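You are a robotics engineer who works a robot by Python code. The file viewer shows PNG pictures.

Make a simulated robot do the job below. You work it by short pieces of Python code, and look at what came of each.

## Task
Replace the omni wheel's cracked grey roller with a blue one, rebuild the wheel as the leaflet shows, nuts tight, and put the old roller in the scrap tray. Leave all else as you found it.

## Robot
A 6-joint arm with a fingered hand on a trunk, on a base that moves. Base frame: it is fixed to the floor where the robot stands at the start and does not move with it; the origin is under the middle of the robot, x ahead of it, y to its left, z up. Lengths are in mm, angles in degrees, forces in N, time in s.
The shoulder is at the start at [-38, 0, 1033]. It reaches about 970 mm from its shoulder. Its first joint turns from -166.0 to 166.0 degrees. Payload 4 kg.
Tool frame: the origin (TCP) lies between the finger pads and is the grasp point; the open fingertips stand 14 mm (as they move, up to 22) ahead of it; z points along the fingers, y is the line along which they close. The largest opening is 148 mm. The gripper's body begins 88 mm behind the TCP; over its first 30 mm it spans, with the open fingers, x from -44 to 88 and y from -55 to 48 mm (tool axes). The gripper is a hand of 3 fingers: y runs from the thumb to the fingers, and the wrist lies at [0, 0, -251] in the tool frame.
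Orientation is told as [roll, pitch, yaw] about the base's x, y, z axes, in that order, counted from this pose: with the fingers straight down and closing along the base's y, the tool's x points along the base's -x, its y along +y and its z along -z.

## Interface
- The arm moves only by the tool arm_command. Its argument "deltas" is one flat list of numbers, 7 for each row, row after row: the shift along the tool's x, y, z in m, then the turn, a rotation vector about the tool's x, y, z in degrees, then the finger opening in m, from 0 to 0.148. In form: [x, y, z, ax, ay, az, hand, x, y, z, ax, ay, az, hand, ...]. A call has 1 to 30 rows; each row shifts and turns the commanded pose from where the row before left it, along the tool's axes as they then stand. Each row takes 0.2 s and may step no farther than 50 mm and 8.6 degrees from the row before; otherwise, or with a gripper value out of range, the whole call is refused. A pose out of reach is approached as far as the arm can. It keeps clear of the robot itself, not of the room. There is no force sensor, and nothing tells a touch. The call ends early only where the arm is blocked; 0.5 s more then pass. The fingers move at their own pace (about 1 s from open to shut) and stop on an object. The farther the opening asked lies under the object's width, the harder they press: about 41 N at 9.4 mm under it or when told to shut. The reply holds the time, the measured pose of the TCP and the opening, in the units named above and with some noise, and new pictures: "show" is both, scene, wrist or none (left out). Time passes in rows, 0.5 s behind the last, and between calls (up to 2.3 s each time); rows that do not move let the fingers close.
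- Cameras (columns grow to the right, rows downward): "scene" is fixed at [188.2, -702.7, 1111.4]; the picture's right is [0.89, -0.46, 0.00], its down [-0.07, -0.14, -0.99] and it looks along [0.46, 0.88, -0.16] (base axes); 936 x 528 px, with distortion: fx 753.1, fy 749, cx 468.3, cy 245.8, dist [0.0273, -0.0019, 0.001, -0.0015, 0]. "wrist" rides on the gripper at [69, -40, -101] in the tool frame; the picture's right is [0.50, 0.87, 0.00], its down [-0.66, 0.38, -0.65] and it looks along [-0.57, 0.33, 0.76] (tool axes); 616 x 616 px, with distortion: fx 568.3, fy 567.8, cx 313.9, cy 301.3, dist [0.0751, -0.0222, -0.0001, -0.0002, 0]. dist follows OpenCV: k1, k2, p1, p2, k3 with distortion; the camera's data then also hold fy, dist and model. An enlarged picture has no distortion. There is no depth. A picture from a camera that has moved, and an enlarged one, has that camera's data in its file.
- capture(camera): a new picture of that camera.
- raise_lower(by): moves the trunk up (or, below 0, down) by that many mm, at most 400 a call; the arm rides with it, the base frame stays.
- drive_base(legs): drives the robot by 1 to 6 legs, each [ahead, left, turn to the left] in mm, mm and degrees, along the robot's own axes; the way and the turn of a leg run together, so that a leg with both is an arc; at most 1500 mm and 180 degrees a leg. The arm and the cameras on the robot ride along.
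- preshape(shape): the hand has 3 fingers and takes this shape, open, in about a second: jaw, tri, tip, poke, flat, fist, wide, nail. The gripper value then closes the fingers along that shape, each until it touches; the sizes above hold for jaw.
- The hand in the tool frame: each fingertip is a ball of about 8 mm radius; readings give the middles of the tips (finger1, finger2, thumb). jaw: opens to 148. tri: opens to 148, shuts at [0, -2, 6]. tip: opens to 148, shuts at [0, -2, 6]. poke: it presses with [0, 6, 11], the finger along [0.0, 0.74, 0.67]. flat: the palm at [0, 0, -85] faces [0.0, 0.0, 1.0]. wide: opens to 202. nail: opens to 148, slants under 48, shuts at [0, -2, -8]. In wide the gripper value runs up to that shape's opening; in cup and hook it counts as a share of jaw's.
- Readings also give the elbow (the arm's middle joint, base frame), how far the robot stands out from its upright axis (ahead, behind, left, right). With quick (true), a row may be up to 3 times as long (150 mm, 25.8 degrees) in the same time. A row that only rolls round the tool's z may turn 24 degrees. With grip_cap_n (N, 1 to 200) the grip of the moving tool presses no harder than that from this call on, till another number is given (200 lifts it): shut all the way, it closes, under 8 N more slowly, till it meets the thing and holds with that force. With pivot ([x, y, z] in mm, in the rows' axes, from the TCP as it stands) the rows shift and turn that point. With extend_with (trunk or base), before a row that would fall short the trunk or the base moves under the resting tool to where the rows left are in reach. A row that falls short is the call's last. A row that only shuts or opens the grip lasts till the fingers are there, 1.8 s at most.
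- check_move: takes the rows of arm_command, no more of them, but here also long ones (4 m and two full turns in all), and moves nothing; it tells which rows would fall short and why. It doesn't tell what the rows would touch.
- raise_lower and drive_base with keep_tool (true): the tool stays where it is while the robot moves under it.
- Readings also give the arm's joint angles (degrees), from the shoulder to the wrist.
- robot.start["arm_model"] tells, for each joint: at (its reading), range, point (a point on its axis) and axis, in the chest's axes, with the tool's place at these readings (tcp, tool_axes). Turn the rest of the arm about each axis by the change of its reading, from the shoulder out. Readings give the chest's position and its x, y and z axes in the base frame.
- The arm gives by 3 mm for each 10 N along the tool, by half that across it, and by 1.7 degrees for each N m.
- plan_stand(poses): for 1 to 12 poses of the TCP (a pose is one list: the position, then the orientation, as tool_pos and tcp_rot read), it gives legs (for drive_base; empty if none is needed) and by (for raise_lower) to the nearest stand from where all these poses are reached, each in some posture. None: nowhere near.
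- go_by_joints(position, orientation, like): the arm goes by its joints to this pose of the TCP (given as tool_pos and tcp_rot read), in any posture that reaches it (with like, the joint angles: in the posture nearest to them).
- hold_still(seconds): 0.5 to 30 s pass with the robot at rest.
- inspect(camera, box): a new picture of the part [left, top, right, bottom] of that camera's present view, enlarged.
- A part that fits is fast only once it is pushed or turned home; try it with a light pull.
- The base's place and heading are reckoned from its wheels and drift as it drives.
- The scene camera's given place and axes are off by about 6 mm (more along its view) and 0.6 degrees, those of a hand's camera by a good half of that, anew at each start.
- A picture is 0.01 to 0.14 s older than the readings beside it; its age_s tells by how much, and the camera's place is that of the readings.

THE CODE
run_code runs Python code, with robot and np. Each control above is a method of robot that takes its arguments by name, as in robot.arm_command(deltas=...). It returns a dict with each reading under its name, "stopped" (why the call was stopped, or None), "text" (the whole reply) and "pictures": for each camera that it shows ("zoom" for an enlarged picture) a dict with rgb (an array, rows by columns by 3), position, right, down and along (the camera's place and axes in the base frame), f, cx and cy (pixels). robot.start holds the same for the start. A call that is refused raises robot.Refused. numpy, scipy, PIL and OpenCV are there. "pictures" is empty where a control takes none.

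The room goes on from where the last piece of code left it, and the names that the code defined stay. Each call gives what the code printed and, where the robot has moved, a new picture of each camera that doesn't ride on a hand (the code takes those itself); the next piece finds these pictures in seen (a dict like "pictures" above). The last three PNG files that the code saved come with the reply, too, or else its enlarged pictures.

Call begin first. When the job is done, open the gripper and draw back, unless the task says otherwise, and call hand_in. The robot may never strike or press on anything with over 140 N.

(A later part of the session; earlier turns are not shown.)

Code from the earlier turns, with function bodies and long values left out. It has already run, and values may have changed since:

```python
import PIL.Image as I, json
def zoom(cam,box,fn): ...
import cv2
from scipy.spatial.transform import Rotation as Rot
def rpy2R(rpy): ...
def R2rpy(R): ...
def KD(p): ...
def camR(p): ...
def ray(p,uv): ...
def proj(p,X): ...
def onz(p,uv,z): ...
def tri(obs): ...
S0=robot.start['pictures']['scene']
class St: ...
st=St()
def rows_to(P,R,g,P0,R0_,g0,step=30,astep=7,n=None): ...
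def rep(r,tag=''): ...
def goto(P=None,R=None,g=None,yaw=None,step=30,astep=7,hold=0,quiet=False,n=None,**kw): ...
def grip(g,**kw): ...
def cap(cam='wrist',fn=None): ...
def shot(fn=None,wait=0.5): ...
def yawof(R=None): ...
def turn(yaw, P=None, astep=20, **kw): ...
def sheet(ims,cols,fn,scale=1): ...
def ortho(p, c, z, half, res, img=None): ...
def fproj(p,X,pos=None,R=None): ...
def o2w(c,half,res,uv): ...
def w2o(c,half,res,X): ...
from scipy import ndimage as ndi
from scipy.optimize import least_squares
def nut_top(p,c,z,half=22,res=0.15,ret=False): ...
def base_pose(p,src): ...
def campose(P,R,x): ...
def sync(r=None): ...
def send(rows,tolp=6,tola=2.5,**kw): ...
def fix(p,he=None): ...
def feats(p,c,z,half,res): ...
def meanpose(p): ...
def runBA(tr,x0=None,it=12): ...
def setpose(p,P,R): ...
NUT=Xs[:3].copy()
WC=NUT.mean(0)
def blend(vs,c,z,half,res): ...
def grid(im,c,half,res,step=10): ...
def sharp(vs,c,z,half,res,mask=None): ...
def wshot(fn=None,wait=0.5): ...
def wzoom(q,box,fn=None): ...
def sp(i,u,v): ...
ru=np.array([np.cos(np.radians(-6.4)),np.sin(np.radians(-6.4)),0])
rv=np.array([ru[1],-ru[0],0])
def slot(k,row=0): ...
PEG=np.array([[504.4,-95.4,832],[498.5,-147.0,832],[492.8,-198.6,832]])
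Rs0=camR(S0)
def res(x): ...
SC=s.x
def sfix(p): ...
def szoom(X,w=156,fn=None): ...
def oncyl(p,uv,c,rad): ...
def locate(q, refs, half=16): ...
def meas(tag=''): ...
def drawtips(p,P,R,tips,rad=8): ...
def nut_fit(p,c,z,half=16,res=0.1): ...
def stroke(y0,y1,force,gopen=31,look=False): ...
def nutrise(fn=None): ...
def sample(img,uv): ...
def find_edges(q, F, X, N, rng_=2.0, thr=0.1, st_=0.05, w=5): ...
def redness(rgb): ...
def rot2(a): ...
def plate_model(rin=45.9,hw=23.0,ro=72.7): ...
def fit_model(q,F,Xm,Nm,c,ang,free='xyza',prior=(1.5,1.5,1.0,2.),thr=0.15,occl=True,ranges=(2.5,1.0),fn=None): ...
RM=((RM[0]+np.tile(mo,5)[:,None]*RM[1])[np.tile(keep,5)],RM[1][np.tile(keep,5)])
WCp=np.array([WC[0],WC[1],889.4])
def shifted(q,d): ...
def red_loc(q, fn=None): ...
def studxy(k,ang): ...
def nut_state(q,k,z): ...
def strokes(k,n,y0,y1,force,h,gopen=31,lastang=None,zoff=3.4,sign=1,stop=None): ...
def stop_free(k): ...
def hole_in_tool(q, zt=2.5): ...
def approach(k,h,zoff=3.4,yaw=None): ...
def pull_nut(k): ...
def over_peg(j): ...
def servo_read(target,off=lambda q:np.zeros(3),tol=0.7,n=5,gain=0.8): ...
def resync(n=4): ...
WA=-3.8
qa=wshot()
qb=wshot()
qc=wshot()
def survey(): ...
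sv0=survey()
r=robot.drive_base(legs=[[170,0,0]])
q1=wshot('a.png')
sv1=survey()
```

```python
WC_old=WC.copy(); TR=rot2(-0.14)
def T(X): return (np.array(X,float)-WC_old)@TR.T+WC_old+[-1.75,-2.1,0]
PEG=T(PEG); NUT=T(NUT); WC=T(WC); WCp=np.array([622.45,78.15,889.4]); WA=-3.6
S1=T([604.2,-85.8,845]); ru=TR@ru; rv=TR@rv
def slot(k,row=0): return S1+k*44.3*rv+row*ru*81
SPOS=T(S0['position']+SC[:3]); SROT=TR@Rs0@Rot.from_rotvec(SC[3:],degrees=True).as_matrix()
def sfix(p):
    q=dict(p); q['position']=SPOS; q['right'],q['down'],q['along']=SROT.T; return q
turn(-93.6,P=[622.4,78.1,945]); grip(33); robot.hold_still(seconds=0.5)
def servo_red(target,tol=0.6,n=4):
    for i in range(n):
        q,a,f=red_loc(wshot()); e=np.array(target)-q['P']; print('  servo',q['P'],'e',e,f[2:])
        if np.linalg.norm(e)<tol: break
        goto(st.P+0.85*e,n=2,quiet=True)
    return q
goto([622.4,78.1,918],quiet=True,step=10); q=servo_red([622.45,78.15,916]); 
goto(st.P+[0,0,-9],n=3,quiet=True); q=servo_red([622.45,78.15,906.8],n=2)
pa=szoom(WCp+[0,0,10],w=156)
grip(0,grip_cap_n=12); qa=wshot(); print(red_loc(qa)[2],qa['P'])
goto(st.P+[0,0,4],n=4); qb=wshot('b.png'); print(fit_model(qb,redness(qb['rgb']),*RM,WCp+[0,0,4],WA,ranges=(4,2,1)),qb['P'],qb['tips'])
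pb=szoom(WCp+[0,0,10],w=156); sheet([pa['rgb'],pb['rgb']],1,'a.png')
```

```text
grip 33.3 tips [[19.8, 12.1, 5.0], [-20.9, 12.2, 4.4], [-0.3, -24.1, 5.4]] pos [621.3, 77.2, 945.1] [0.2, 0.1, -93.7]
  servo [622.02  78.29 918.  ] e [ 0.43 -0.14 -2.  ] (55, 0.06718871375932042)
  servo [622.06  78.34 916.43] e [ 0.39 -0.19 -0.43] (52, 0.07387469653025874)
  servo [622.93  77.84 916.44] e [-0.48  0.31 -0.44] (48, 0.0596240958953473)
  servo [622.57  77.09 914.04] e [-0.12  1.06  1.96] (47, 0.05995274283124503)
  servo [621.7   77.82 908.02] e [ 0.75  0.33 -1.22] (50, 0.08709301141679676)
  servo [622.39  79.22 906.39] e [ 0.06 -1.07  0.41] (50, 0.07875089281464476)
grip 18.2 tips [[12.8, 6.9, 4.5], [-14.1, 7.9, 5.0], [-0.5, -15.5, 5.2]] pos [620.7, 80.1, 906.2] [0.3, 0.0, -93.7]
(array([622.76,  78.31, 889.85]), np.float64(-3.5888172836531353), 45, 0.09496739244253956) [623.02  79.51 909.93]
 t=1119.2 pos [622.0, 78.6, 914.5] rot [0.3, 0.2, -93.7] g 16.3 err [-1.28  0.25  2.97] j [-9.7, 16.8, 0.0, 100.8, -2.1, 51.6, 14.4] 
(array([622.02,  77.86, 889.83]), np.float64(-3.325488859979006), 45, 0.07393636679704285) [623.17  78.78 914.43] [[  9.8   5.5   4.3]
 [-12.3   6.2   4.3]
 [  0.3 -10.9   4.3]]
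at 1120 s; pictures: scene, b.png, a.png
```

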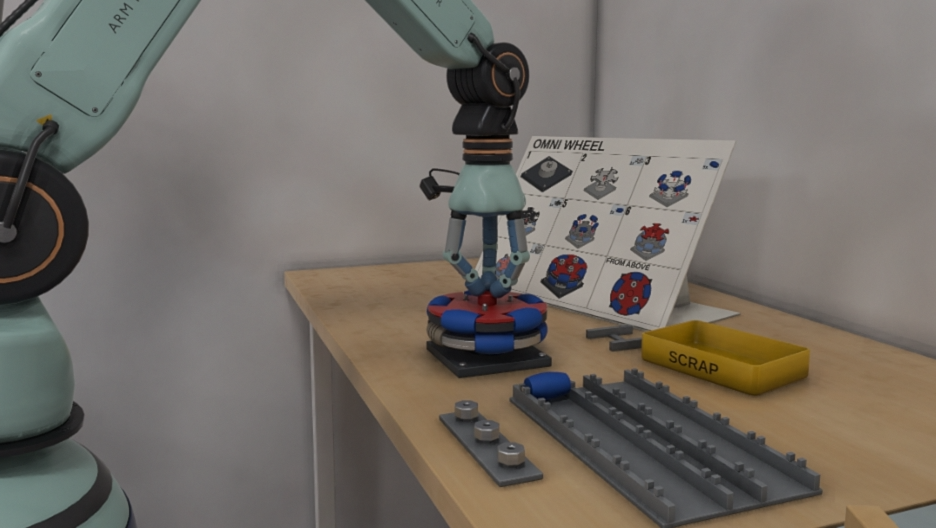

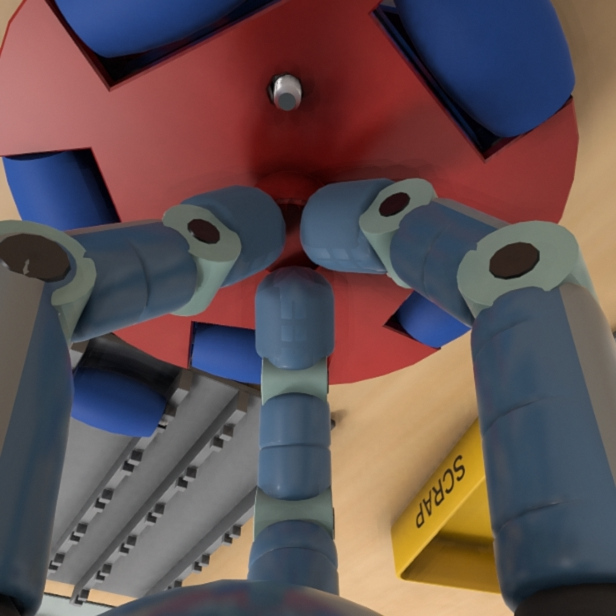

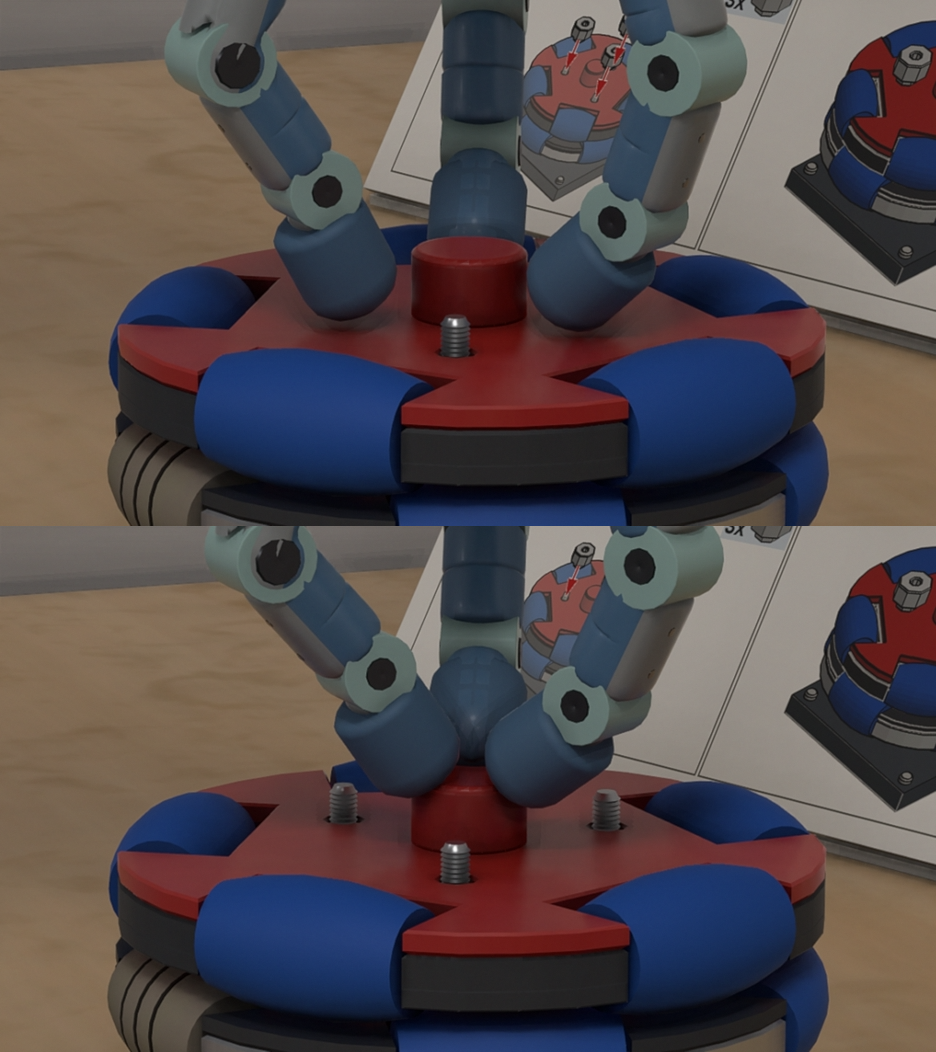

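```python
grip(30); goto(st.P+[0,0,-3],quiet=True)
q=servo_red([622.45,78.15,908.5],n=3)
for i in range(8):
    goto(st.P+[0,0,-1],quiet=True); q,a,f=red_loc(wshot()); print('cmd %.1f true %.2f'%(st.P[2],q['P'][2]),q['P'][:2],'tips z',q['tips'][:,2],'r',np.hypot(q['tips'][:,0],q['tips'][:,1]))
    if i==0: e0=q['P'][2]-st.P[2]
    if q['P'][2]-st.P[2]-e0>2.2: break
pb=szoom(WCp+[0,0,10],w=110); I.fromarray(drawtips(pb,q['P'],q['R'],q['tips'])).save('a.png')
```

```text
grip 30.3 tips [[20.8, 12.2, 6.4], [-20.2, 11.8, 6.4], [-0.1, -24.2, 5.9]] pos [621.4, 78.5, 910.4] [0.2, 0.0, -93.6]
  servo [622.6   78.46 907.19] e [-0.15 -0.31  1.31] (49, 0.08060415613970114)
  servo [622.53  78.44 908.29] e [-0.08 -0.29  0.21] (49, 0.07549486570463232)
cmd 908.6 true 908.25 [622.56  78.45] tips z [6.1 6.4 5.9] r [23.28 23.39 24.2 ]
cmd 907.6 true 907.21 [622.6   78.49] tips z [6.1 6.4 5.9] r [23.28 23.39 24.2 ]
cmd 906.6 true 906.26 [622.63  78.45] tips z [6.1 6.4 5.9] r [23.28 23.39 24.2 ]
cmd 905.6 true 905.24 [622.6   78.48] tips z [6.1 6.4 5.9] r [23.28 23.39 24.2 ]
cmd 904.6 true 904.81 [623.41  77.96] tips z [6.1 6.4 6. ] r [23.28 23.39 22.8 ]
cmd 903.6 true 904.61 [623.25  77.71] tips z [6.1 6.4 6. ] r [23.28 23.39 22.8 ]
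cmd 902.6 true 904.32 [622.74  77.6 ] tips z [5.5 5.5 5.8] r [22.82 23.35 23.  ]
cmd 901.6 true 904.16 [622.81  77.6 ] tips z [4.6 5.  5.8] r [22.04 22.41 23.  ]
at 1130 s; pictures: scene, a.png
```

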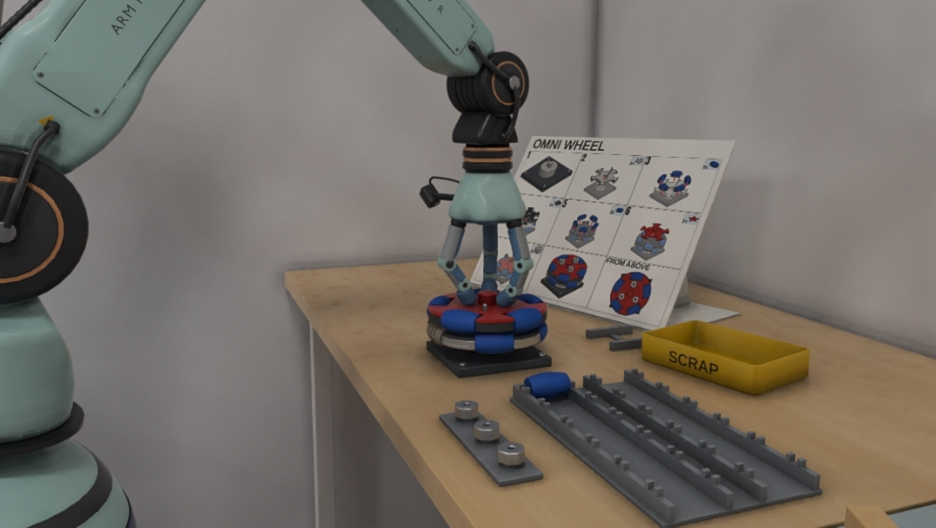

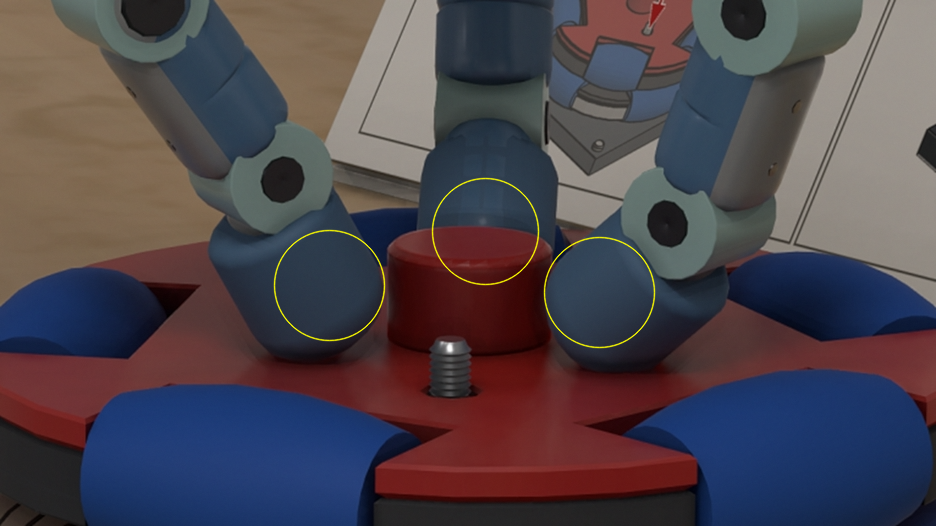

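```python
goto(st.P+[0,0,3.2],quiet=True,n=2); q,a,f=red_loc(wshot()); print(q['P'])
grip(0,grip_cap_n=8); qa=wshot(); ql,a,f=red_loc(qa); print(f,qa['P'],'rel',ql['P'],qa['tips'])
pa=szoom(WCp+[0,0,10],w=156)
goto(st.P+[0,0,3],n=4); qb=wshot('b.png'); f=fit_model(qb,redness(qb['rgb']),*RM,WCp+[0,0,2],WA,ranges=(4,2,1)); print(f,qb['P'],'rel',qb['P'][2]-f[0][2],qb['tips'])
pb=szoom(WCp+[0,0,10],w=156); sheet([pa['rgb'],pb['rgb']],1,'a.png')
```

```text
[623.36  77.91 904.99]
grip 15.4 tips [[15.7, 8.9, 6.7], [-16.2, 9.0, 7.3], [0.1, -18.4, 7.1]] pos [621.7, 78.1, 906.4] [0.2, 0.2, -93.6]
(array([622.56,  78.12, 889.51]), np.float64(-3.404650908126824), 48, 0.07926266133549968) [622.58  77.91 904.68] rel [622.46  77.94 904.57] [[ 13.1   6.8   5.4]
 [-12.9   6.8   4.9]
 [  0.1 -14.3   4.8]]
 t=1133.5 pos [622.3, 78.0, 906.7] rot [0.2, 0.2, -93.6] g 18.4 err [-0.85 -0.08 -1.14] j [-9.7, 17.3, 0.0, 101.4, -2.3, 50.6, 14.6] 
(array([621.86,  78.41, 890.99]), np.float64(-3.239681251429757), 48, 0.34867682024405244) [621.81  78.75 907.12] rel 16.128134618057402 [[ 13.1   6.8   5.4]
 [-12.7   6.5   5. ]
 [  0.2 -13.2   3.6]]
at 1134 s; pictures: scene, b.png, a.png
```

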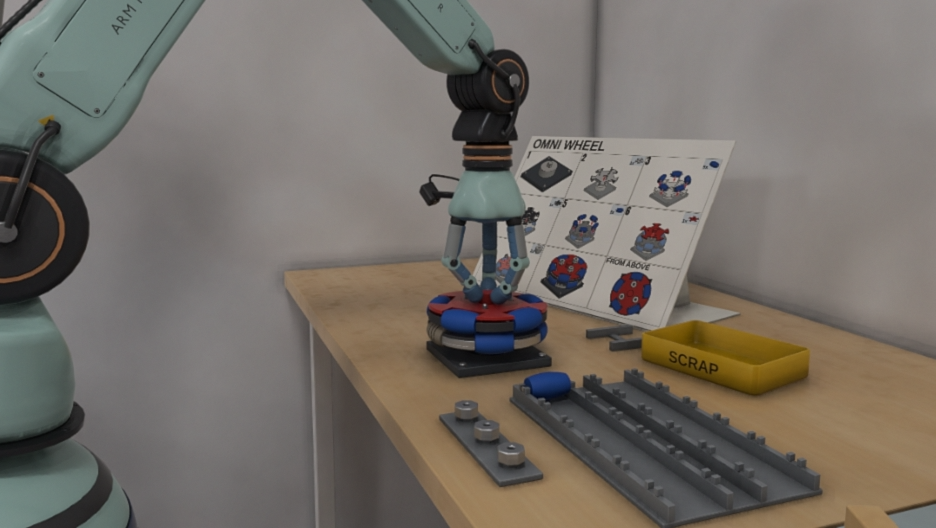

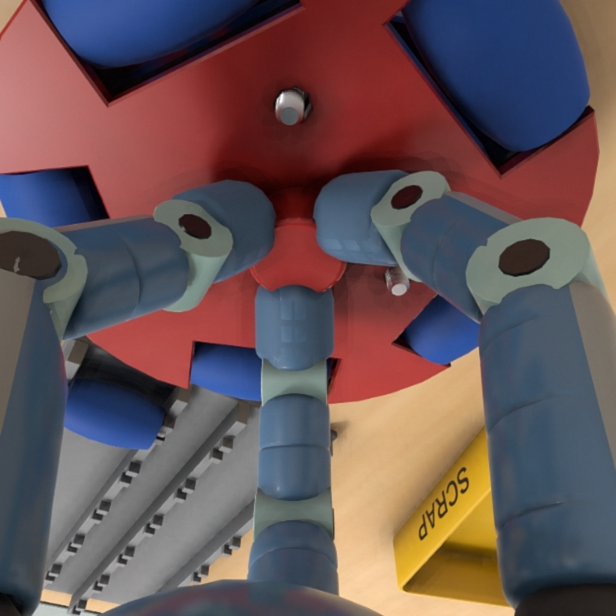

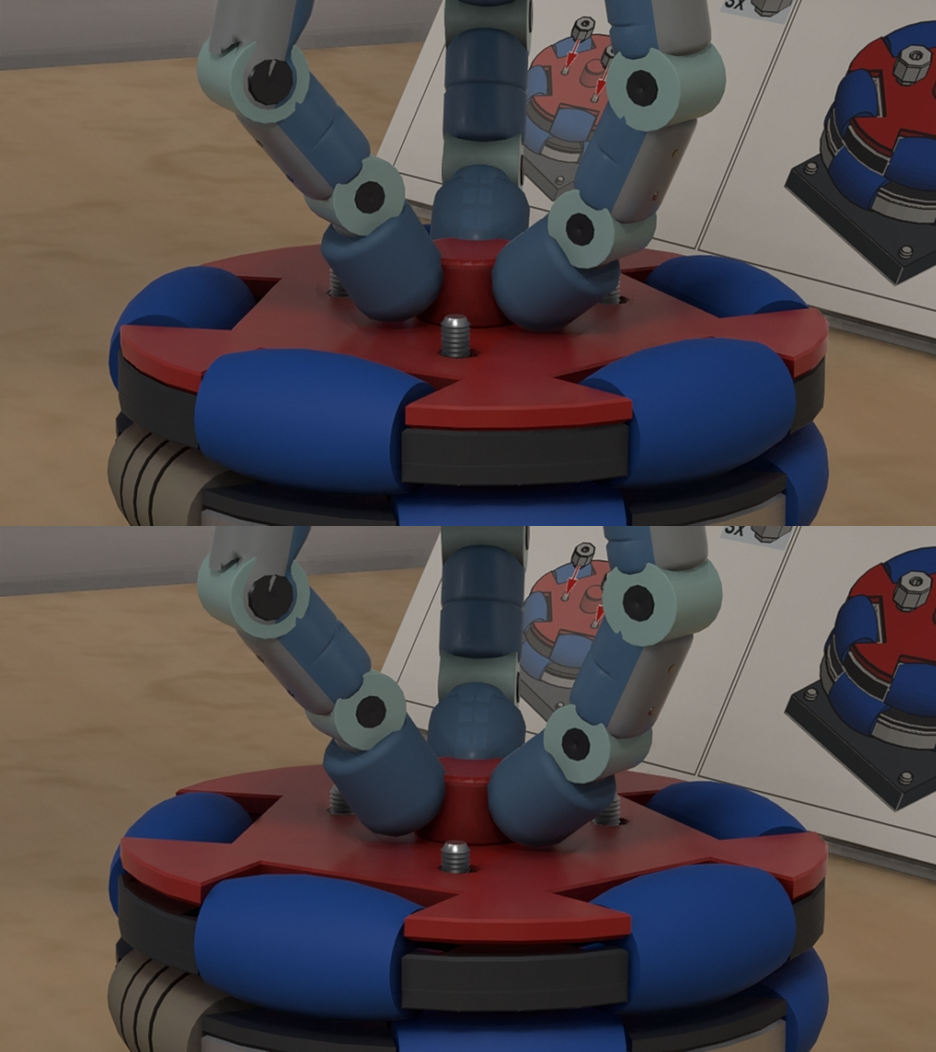

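```python
def fit6(q,F,Xm,Nm,c,ang,ranges=(4,2,1),thr=0.15,tilt=(0,0),occl=True):
    x=np.r_[0,0,0,tilt,0.]; c=np.array(c,float); sig=np.array([3,3,3,3,3,3.])
    def W(x):
        R=Rot.from_rotvec([x[3],x[4],0],degrees=True).as_matrix()@rot2(ang+x[5]); return Xm@R.T+c+x[:3],Nm@R.T
    for rg in ranges:
        X,N=W(x); uv,ok,off=find_edges(q,F,X,N,rg,thr)
        if occl: ok&=((q['position']-X)*N).sum(1)<0
        t=fproj(q,X+np.cross(N,[0,0,1.])*0.5)-fproj(q,X); n2=np.c_[t[:,1],-t[:,0]]; n2/=np.linalg.norm(n2,axis=1)[:,None]; sc=np.linalg.norm(X-q['position'],axis=1)/q['f']
        rs=lambda x:(((fproj(q,W(x)[0])-uv)*n2).sum(1)*sc)[ok]
        x=least_squares(lambda x:np.r_[rs(x)/0.15,x/sig],x,loss='soft_l1').x
    return c+x[:3],ang+x[5],x[3:5],int(ok.sum()),round(float(np.median(np.abs(rs(x)))),2)
def redheld(q,ang=None):
    f=fit6(q,redness(q['rgb']),*RM,q['P']-[0,0,15.5],WA+(st.yaw+93.6) if ang is None else ang); print('plate',f,'rel',f[0]-q['P'],'tips r',np.hypot(*q['tips'].T[:2]),'z',q['tips'][:,2]); return f
redheld(qa);redheld(qb)
goto(st.P+[0,0,3],n=4,quiet=True)
for i in range(3): q=wshot(wait=1.5); redheld(q)
pb=szoom(WCp+[0,0,10],w=156,fn='a.png')
```

```text
plate (array([622.66,  78.2 , 889.51]), np.float64(-3.4008645932551453), array([-0.07,  0.17]), 48, 0.05) rel [  0.08   0.29 -15.16] tips r [14.76 14.58 14.3 ] z [5.4 4.9 4.8]
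plate (array([622.43,  78.95, 891.32]), np.float64(-3.557053452251859), array([-0.41,  1.35]), 48, 0.06) rel [  0.62   0.2  -15.8 ] tips r [14.76 14.27 13.2 ] z [5.4 5.  3.6]
plate (array([622.57,  78.71, 894.1 ]), np.float64(-3.553525614013451), array([-0.32,  0.86]), 47, 0.05) rel [  0.68   0.29 -15.75] tips r [14.76 14.27 13.2 ] z [5.4 5.  3.6]
plate (array([622.55,  78.69, 893.95]), np.float64(-3.5603928094922686), array([-0.28,  1.03]), 47, 0.05) rel [  0.75   0.26 -15.79] tips r [14.22 14.27 13.2 ] z [4.9 5.  3.6]
plate (array([622.55,  78.7 , 893.97]), np.float64(-3.572235085762553), array([-0.3 ,  1.07]), 47, 0.04) rel [  0.75   0.27 -15.77] tips r [14.22 14.27 13.2 ] z [4.9 5.  3.6]
at 1140 s; pictures: scene, a.png
```

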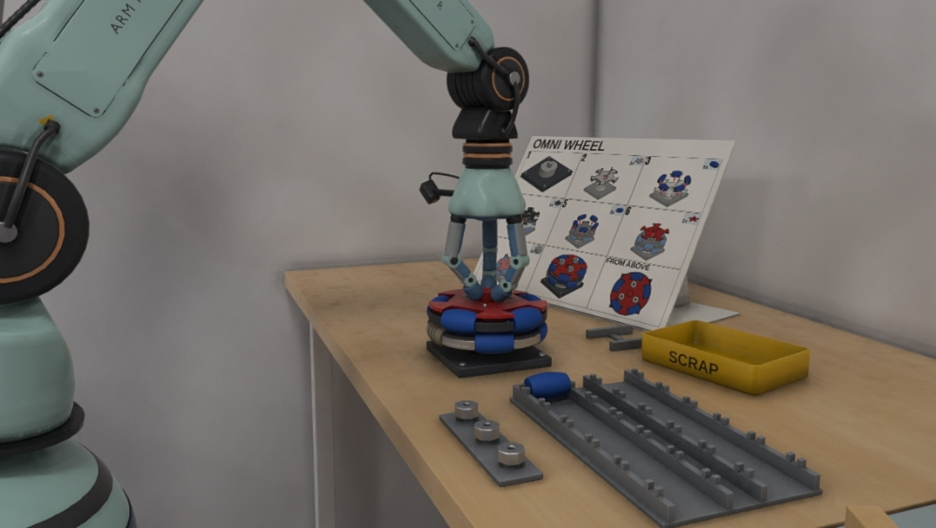

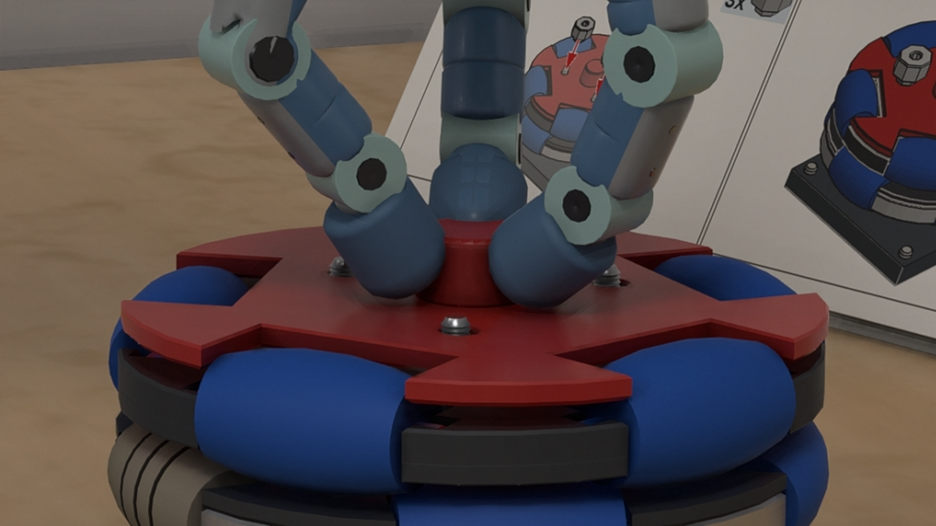

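```python
goto(st.P+[0,0,12],step=2,quiet=True); q=wshot(); redheld(q)
goto(st.P+[0,0,25],step=6,quiet=True); q=wshot(); redheld(q)
pb=szoom(WCp+[0,0,15],w=170,fn='a.png')
```

```text
plate (array([623.58,  77.96, 905.24]), np.float64(-3.181581644622341), array([-0.1 ,  0.85]), 49, 0.07) rel [  1.29   0.39 -15.89] tips r [15.4  13.98 13.2 ] z [4.9 5.8 3.6]
plate (array([624.56,  79.02, 931.24]), np.float64(-3.307681978074327), array([0.01, 0.62]), 48, 0.06) rel [  1.25   0.32 -16.06] tips r [15.4  14.54 13.2 ] z [4.9 4.6 3.6]
at 1144 s; pictures: scene, a.png
```

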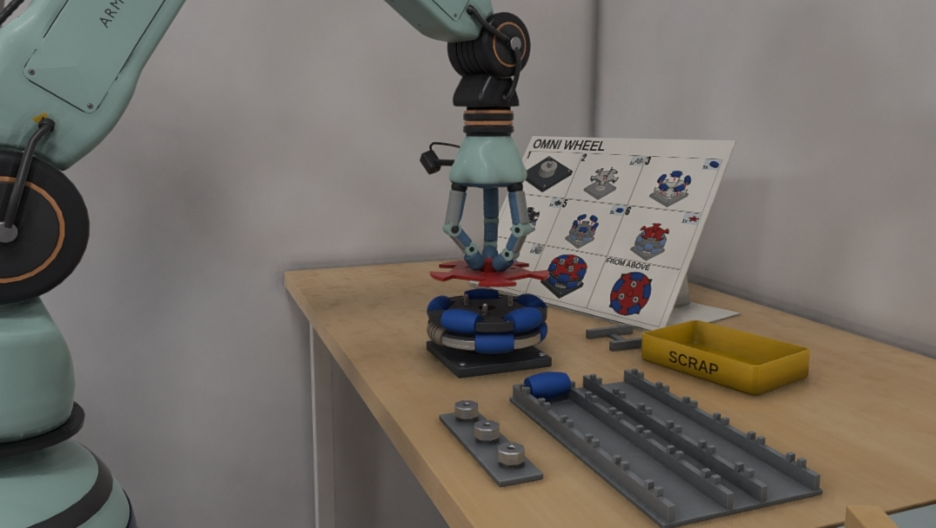

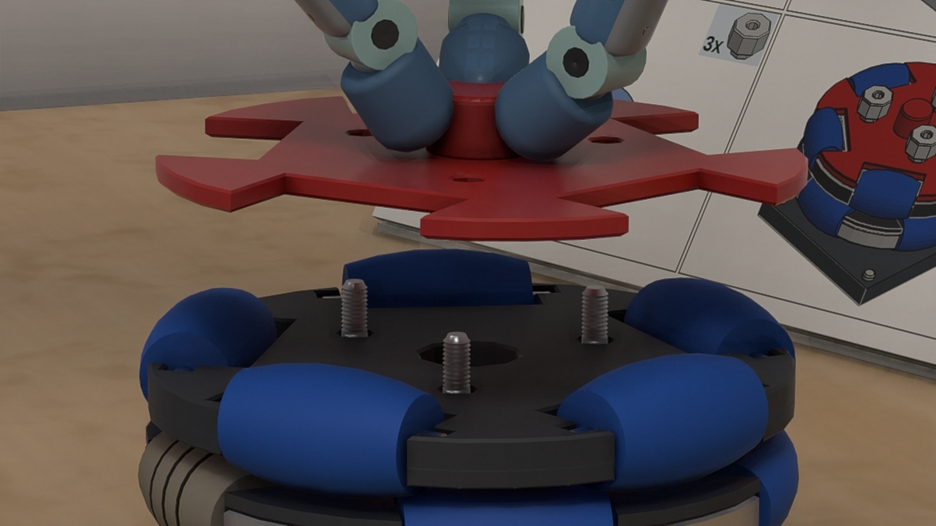

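```python
goto([622,240,947],step=15,quiet=True); q=wshot(); redheld(q)
goto([625,390,900],step=15,quiet=True); q=wshot('b.png'); redheld(q)
goto([625,390,846],step=10); q=wshot(); f=redheld(q); e0=q['P'][2]-st.P[2]
for i in range(9):
    goto(st.P+[0,0,-1],quiet=True); q=wshot(); print('cmd %.1f'%st.P[2],end=' '); f=redheld(q)
    if f[0][2]-q['P'][2]>-15.4 or q['P'][2]-st.P[2]-e0>1.5: break
pb=szoom([625,390,830],w=156,fn='a.png')
```

```text
plate (array([623.12, 241.03, 930.32]), np.float64(-4.371433818879609), array([0.25, 0.6 ]), 50, 0.08) rel [  1.2    0.25 -16.1 ] tips r [14.76 14.54 13.2 ] z [4.4 4.6 3.6]
plate (array([625.97, 389.09, 882.71]), np.float64(-3.259350087225549), array([-0.06,  0.56]), 48, 0.06) rel [  1.13   0.26 -16.28] tips r [14.76 14.54 13.2 ] z [4.4 4.6 3.6]
 t=1151.6 pos [625.6, 389.1, 844.8] rot [0.2, 0.2, -93.6] g 17.4 err [ 0.6 -0.9 -1.2] j [-39.3, 42.7, 0.0, 69.8, -8.0, 59.3, 46.5] 
plate (array([626.97, 389.66, 828.89]), np.float64(-3.2244614765492194), array([-0.  ,  0.51]), 47, 0.06) rel [  1.13   0.27 -16.23] tips r [14.76 14.54 13.2 ] z [4.4 4.6 3.6]
cmd 845.0 plate (array([626.57, 389.81, 828.  ]), np.float64(-3.1604441115128967), array([-0.06,  0.56]), 46, 0.05) rel [  1.14   0.28 -16.24] tips r [14.76 14.54 13.2 ] z [4.4 4.6 3.6]
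cmd 844.0 plate (array([626.1 , 389.92, 826.89]), np.float64(-5.709633458013534), array([ 0.68, -0.36]), 47, 0.05) rel [  1.03   0.11 -16.24] tips r [14.34 14.33 13.43] z [3.7 4.2 4. ]
cmd 843.0 plate (array([626.6 , 390.  , 824.76]), np.float64(-3.2870726560526315), array([ 0.07, -0.26]), 46, 0.04) rel [  1.04   0.35 -16.29] tips r [14.71 15.81 13.43] z [4.6 5.1 4. ]
cmd 842.0 plate (array([625.85, 389.08, 824.85]), np.float64(-3.229879304411913), array([ 0.01, -0.21]), 46, 0.05) rel [  1.05   0.36 -16.29] tips r [14.71 15.81 13.43] z [4.6 5.1 4. ]
cmd 841.0 plate (array([626.27, 389.61, 825.16]), np.float64(-3.5414816408449012), array([-0.14,  0.  ]), 46, 0.05) rel [  0.97   0.28 -16.25] tips r [14.71 15.81 13.43] z [4.6 5.1 4. ]
cmd 840.0 plate (array([626.28, 389.63, 825.19]), np.float64(-3.513064119995961), array([-0.14, -0.02]), 48, 0.04) rel [  0.99   0.34 -15.93] tips r [14.97 15.16 13.62] z [5.1 4.4 4.7]
at 1158 s; pictures: scene, b.png, a.png
```

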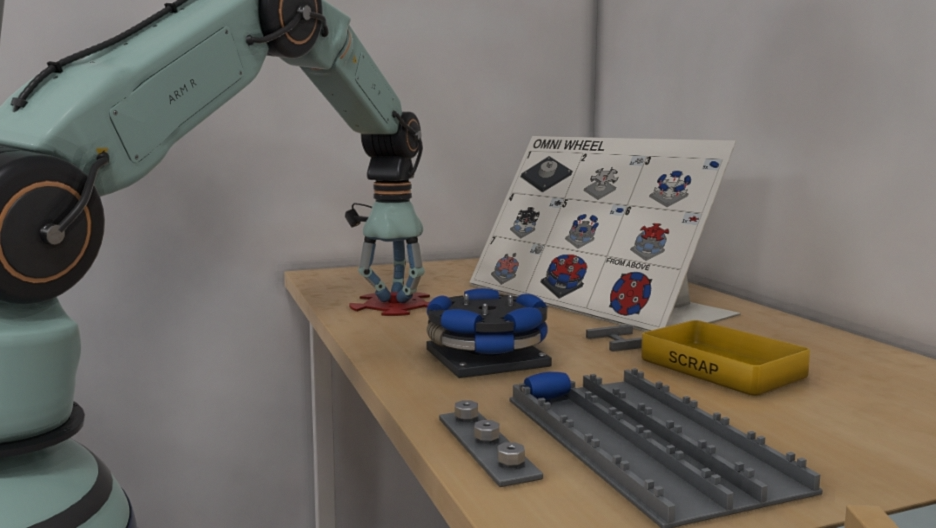

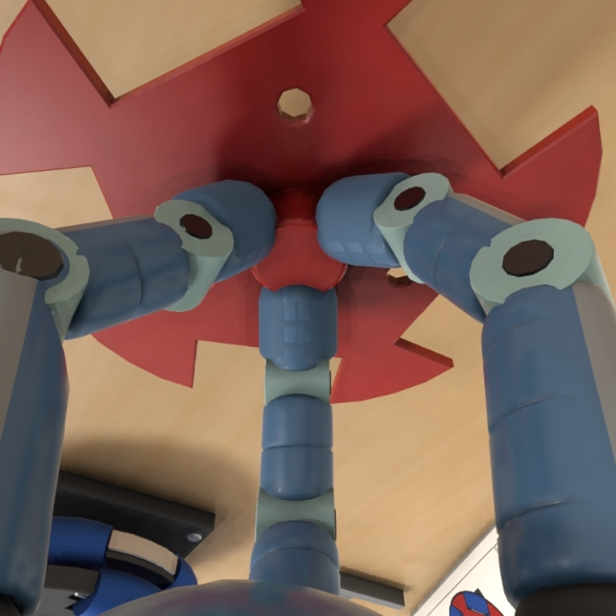

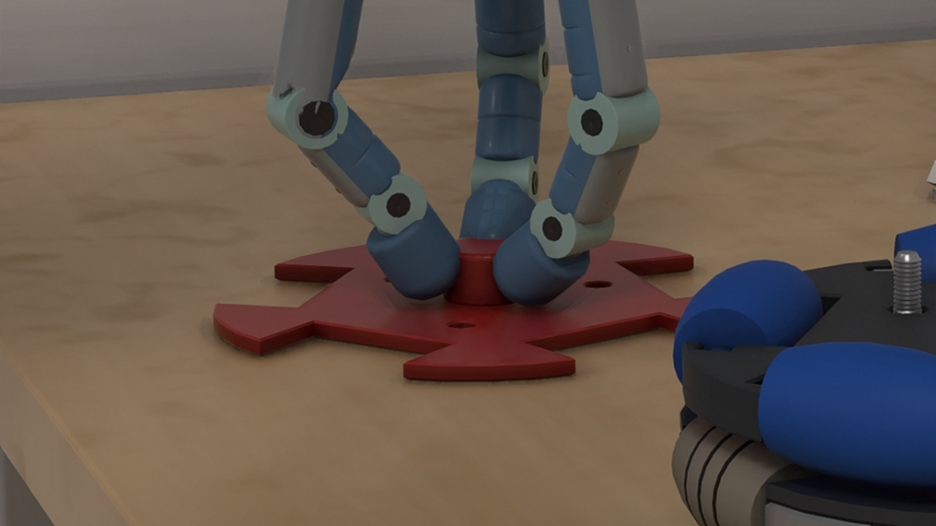

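```python
goto(st.P+[0,0,1.5],quiet=True); grip(33); goto(st.P+[0,0,25],step=10,quiet=True)
q=wshot(); f=fit6(q,redness(q['rgb']),*RM,[626.3,389.6,825],WA); print(f); REDP=f[0]; REDA=f[1]
goto([625,380,950],g=148,quiet=True); goto([622,100,950],quiet=True)
BV=[]
for yaw in [-93,-153,-213,-33,27,75]:
    a=np.radians(210+yaw); turn(yaw,P=[622.4+22*np.cos(a),78.1+22*np.sin(a),935]); BV.append(wshot())
sheet([p['rgb'] for p in BV],3,'a.png')
I.fromarray(grid(blend(BV,WCp,885.4,80,0.15),WCp,80,0.15)).save('b.png')
```

```text
grip 32.9 tips [[20.0, 11.5, 3.7], [-21.1, 12.7, 5.6], [-0.4, -24.0, 5.5]] pos [625.3, 388.9, 841.4] [0.3, 0.2, -93.6]
(array([626.5 , 391.53, 824.37]), np.float64(-3.1623856831457324), array([-0.34, -0.07]), 53, 0.08)
at 1179 s; pictures: scene, a.png, b.png
```

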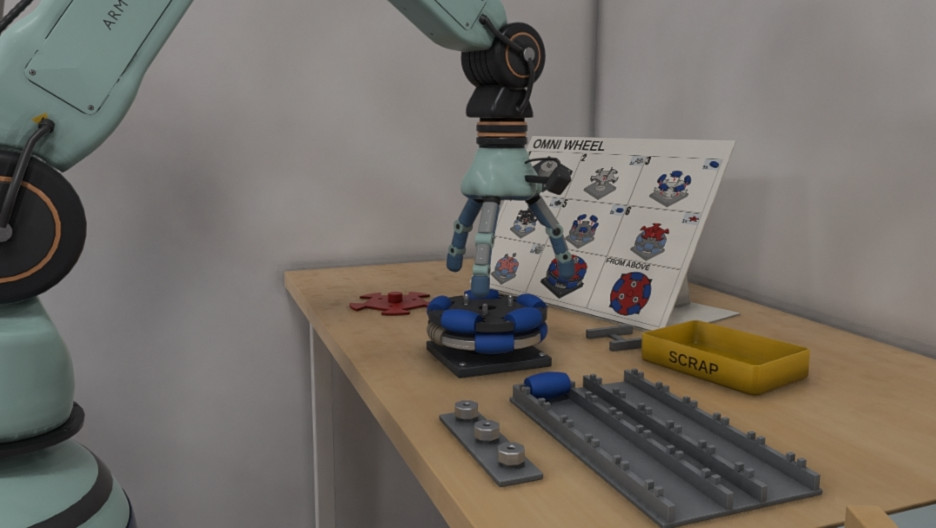

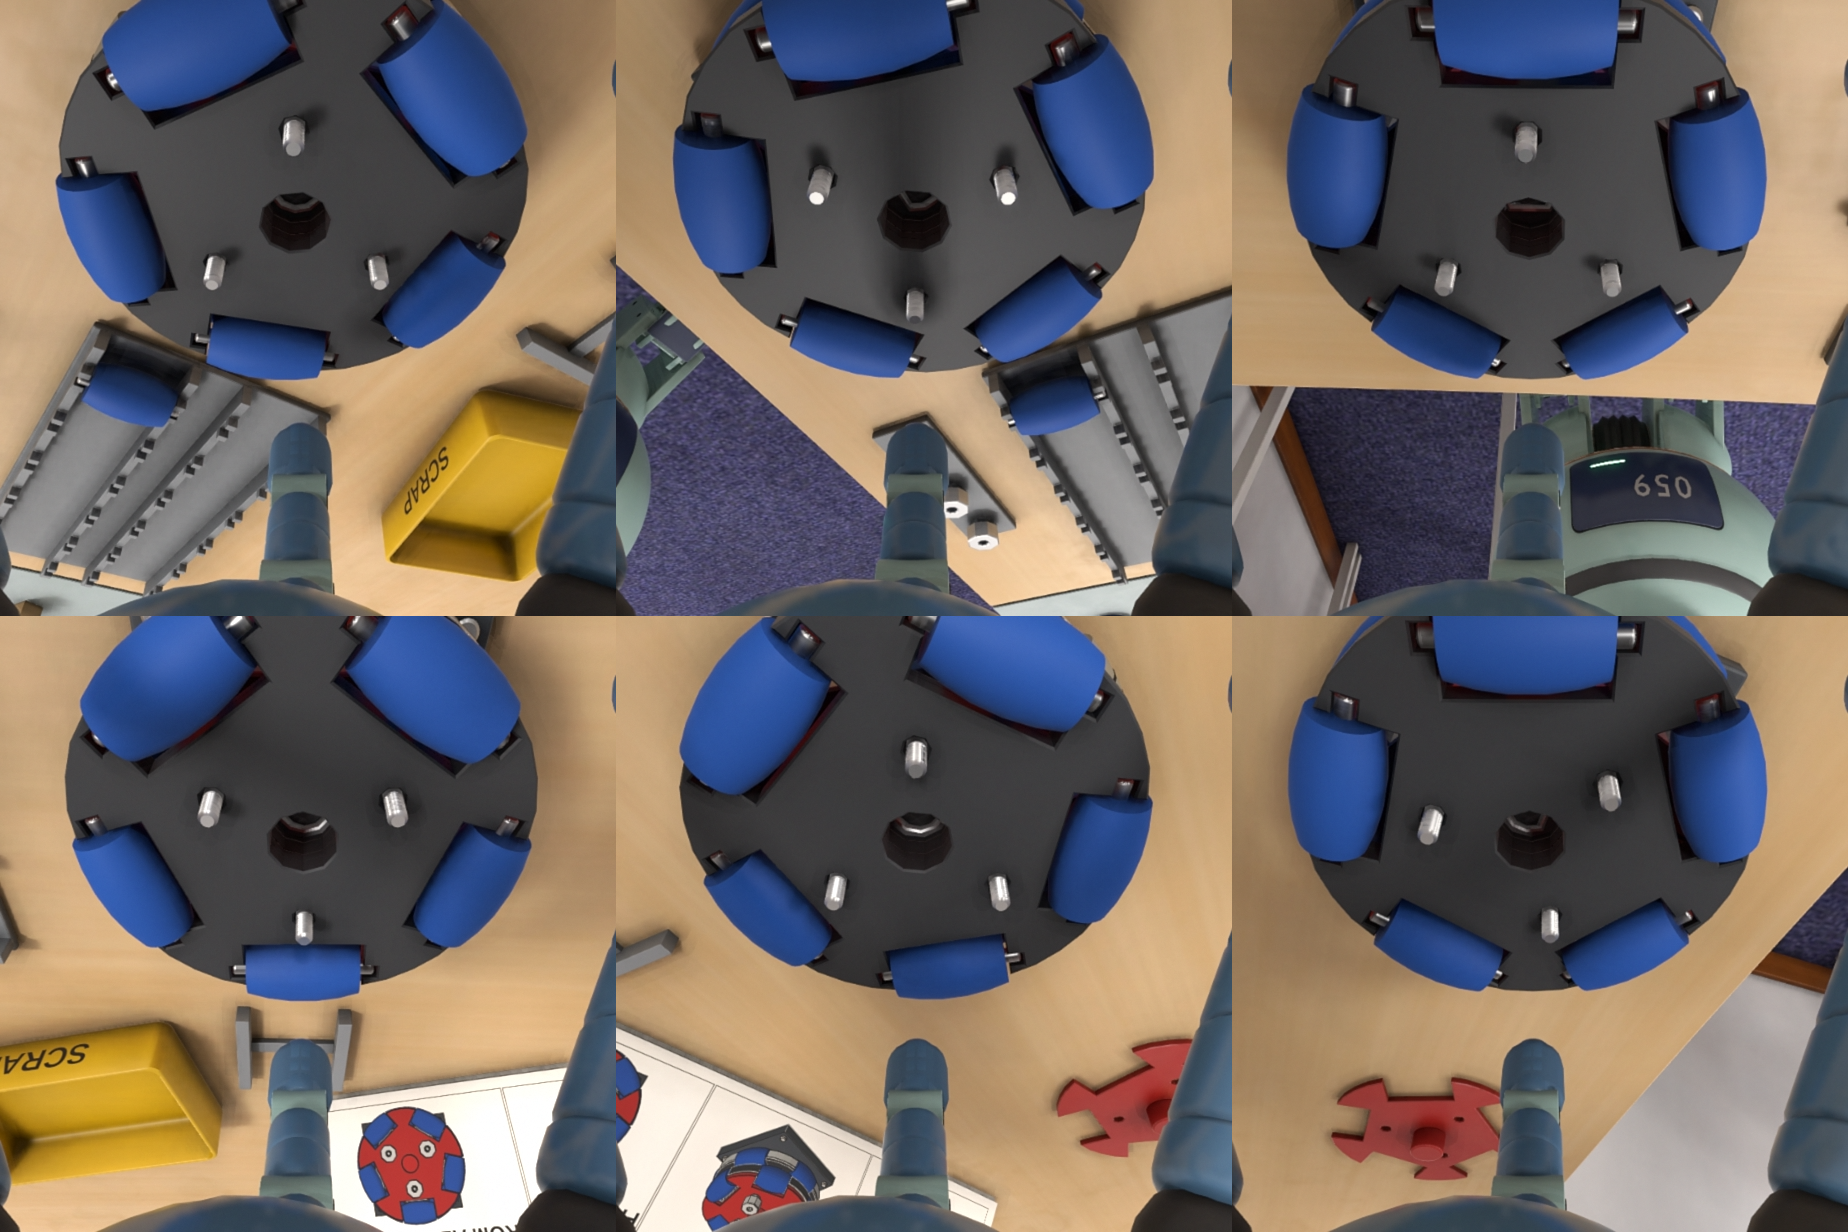

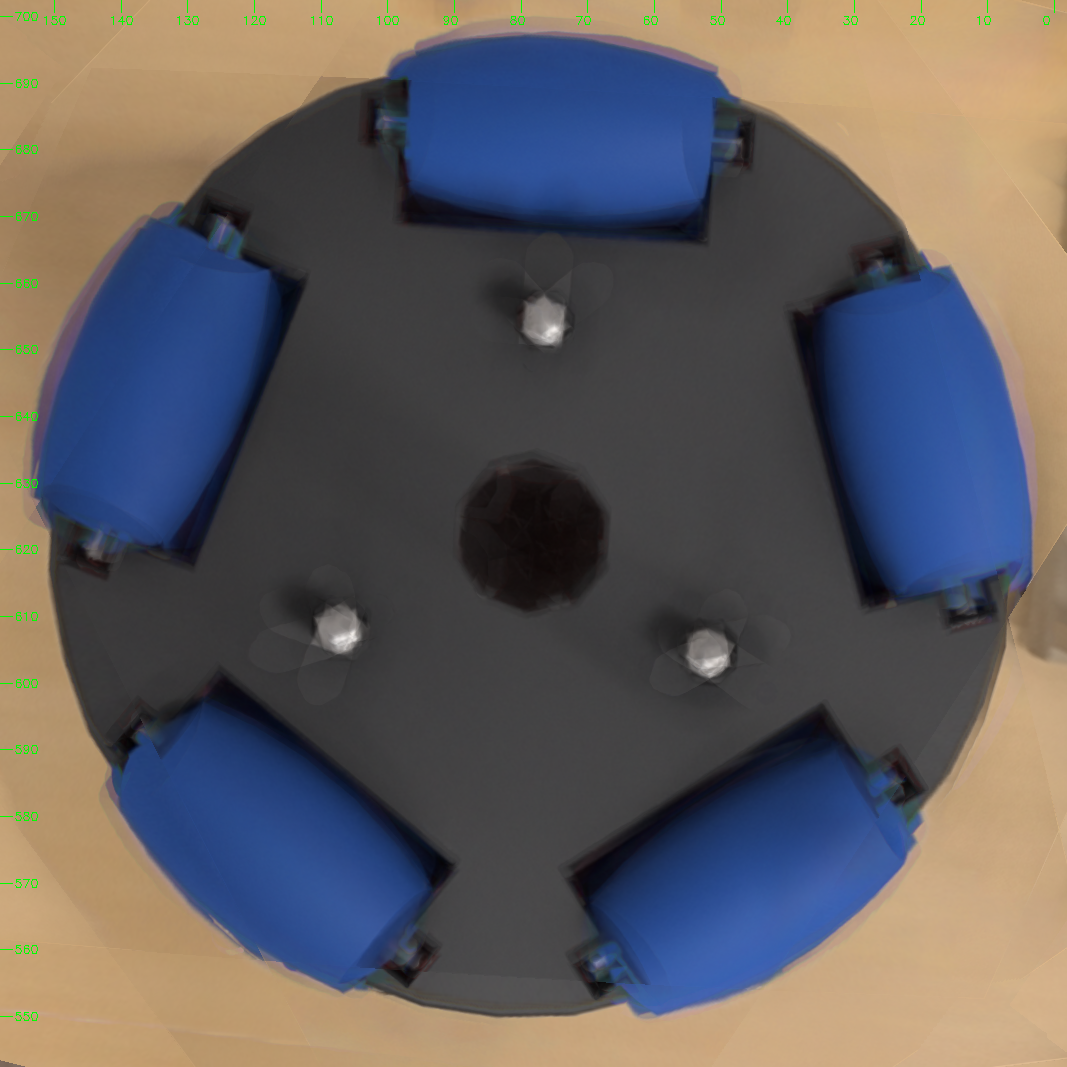

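```python
from scipy.spatial import ConvexHull
def blueness(rgb):
    f=cv2.GaussianBlur(rgb.astype(np.float32),(0,0),0.7); return (f[...,2]-f[...,1])/(f[...,2]+12)
def barrel(c,a,rm=14.,re=10.5,L=22.5):
    a=a/np.linalg.norm(a); e1=np.cross(a,[0,0,1.]); e1/=np.linalg.norm(e1); e2=np.cross(a,e1)
    t=np.linspace(-L,L,13); ph=np.linspace(0,2*np.pi,72,endpoint=False); rho=rm-(rm-re)*(t/L)**2
    return (c+t[:,None,None]*a+rho[:,None,None]*(np.cos(ph)[None,:,None]*e1+np.sin(ph)[None,:,None]*e2)).reshape(-1,3)
def hull_dist(uv,pts):
    h=ConvexHull(uv); return (pts@h.equations[:,:2].T+h.equations[:,2]).max(1)
def axis_of(az,el): az,el=np.radians([az,el]); return np.array([np.cos(az)*np.cos(el),np.sin(az)*np.cos(el),np.sin(el)])
RSH=[14.,10.5,22.5]
def blue_contour(q):
    b=blueness(q['rgb']); f=q['rgb'].astype(np.float32)
    lin=cv2.GaussianBlur(f[...,2]-f[...,1],(0,0),0.6); core=(b>0.40)&(f[...,2]>35)
    core=ndi.binary_opening(core,iterations=1)
    from skimage import measure
    return b,core
def roller_edges(q,c,a,rg):
    # points where the outline of the predicted barrel meets a real blue / not blue edge
    uv=fproj(q,barrel(c,a,*RSH)); h=ConvexHull(uv); poly=uv[h.vertices]; seg=np.roll(poly,-1,0)-poly; ln=np.linalg.norm(seg,axis=1); cum=np.r_[0,np.cumsum(ln)]
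    s=np.linspace(0,cum[-1],140,endpoint=False); k=np.searchsorted(cum,s,'right')-1; P=poly[k]+seg[k]*((s-cum[k])/ln[k])[:,None]; N=np.c_[seg[k,1],-seg[k,0]]/ln[k][:,None]
    ppm=q['f']/np.linalg.norm(c-q['position']); d=np.arange(-rg-1.0,rg+1.0,0.05)*ppm
    U=P[:,None]+d[None,:,None]*N[:,None]; f=q['rgb'].astype(np.float32); ch=[sample(np.ascontiguousarray(f[...,i]),U) for i in range(3)]
    ok=~np.isnan(ch[0]).any(1); R_,G_,B_=[np.nan_to_num(x) for x in ch]
    pr=B_-G_; g=-ndi.gaussian_filter1d(pr,3,axis=1,order=1,mode='nearest'); g[:,:18]=0; g[:,-18:]=0; kk=np.clip(g.argmax(1),18,len(d)-19); i=np.arange(len(P))
    bi=pr[i,kk-16]/(B_[i,kk-16]+12); bo=pr[i,kk+16]/(B_[i,kk+16]+12); 
    fing=(bo>0.13)&(G_[i,kk+16]>R_[i,kk+16]*1.2)&(G_[i,kk+16]>22)
    ok&=(bi>0.36)&(bo<0.25)&(B_[i,kk-16]>40)&~fing&(kk>18)&(kk<len(d)-19)
    return U[i,kk][ok],ppm
def fit_roller(qs,c,az,el=0.,prior=(3,3,3,4,4),ranges=(4,2,1),shape=False,fn=None):
    if isinstance(qs,dict): qs=[qs]
    x0=np.r_[c,az,el,RSH]; x=x0.copy(); sig=np.r_[prior,[1 if shape else 1e-3]*3]
    for rg in ranges:
        E=[roller_edges(q,x[:3],axis_of(x[3],x[4]),rg) for q in qs]
        def rs(x):
            B=barrel(x[:3],axis_of(x[3],x[4]),*x[5:]); return np.concatenate([hull_dist(fproj(q,B),e)/ppm for q,(e,ppm) in zip(qs,E) if len(e)]+[np.zeros(0)])
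        s=least_squares(lambda x:np.r_[rs(x)/0.2,(x-x0)/sig],x,loss='cauchy' if rg<3 else 'soft_l1',diff_step=None,x_scale=sig); x=s.x
    if fn:
        ims=[]
        for q,(e,ppm) in zip(qs,E):
            im=cv2.resize(q['rgb'],None,fx=2,fy=2,interpolation=cv2.INTER_CUBIC); uv=fproj(q,barrel(x[:3],axis_of(x[3],x[4]),*x[5:])); h=ConvexHull(uv)
            cv2.polylines(im,[np.round((uv[h.vertices]+.5)*2*16-8).astype(np.int32)],True,(255,255,0),1,cv2.LINE_AA,4)
            for u in e: cv2.circle(im,(int((u[0]+.5)*2),int((u[1]+.5)*2)),2,(0,255,0),-1)
            u=np.clip((uv.mean(0)*2).astype(int),300,np.array(im.shape[1::-1])-300); ims.append(im[u[1]-300:u[1]+300,u[0]-300:u[0]+300])
        sheet(ims,min(3,len(ims)),fn)
    r_=rs(x); return x[:3],x[3],x[4],x[5:],len(r_),round(float(np.median(np.abs(r_))),2) if len(r_) else None
goto([620,40,960],quiet=True); turn(-36)
SV=[]
for yaw in [-36,-126.5,-216]:
    a=np.radians(210+yaw); turn(yaw,P=[602+20*np.cos(a),-100+10*np.sin(a),925]); SV.append(wshot())
print(fit_roller(SV,slot(0)-[0,0,3],-6.5,shape=True,fn='a.png'))
for k in range(5):
    an=WA+72*k; c=np.r_[WCp[:2],882]+60*rot2(an)[:,0]; f=fit_roller(BV,c,an+90,shape=True); print(k,f,'r,t',rot2(an).T@(f[0]-WCp))
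```

```text
(array([601.49, -87.5 , 840.31]), np.float64(-6.2163355245590415), np.float64(2.2932178178933014), array([13.88, 10.61, 22.18]), 292, 0.11)
0 (array([683.39,  74.15, 881.38]), np.float64(86.82731382003095), np.float64(0.4756596920423866), array([13.57, 10.43, 22.08]), 400, 0.12) r,t [61.07 -0.16 -8.02]
1 (array([645.05, 134.87, 881.23]), np.float64(158.15636264059566), np.float64(0.7221881087881117), array([13.81, 10.49, 22.02]), 315, 0.14) r,t [61.06 -0.13 -8.17]
2 (array([575.79, 117.12, 881.52]), np.float64(232.2132932732398), np.float64(-0.08640816407602517), array([13.98, 10.3 , 21.83]), 364, 0.14) r,t [60.79 -0.29 -7.88]
3 (array([570.39,  45.92, 880.38]), np.float64(302.8151431721114), np.float64(0.3678276246049408), array([13.83, 10.73, 22.57]), 418, 0.17) r,t [61.23 -0.69 -9.02]
4 (array([637.28,  19.46, 880.98]), np.float64(374.11799428330215), np.float64(-0.4466847200344789), array([13.98, 10.81, 21.74]), 468, 0.09) r,t [60.53 -0.23 -8.42]
at 1188 s; pictures: scene, a.png
```

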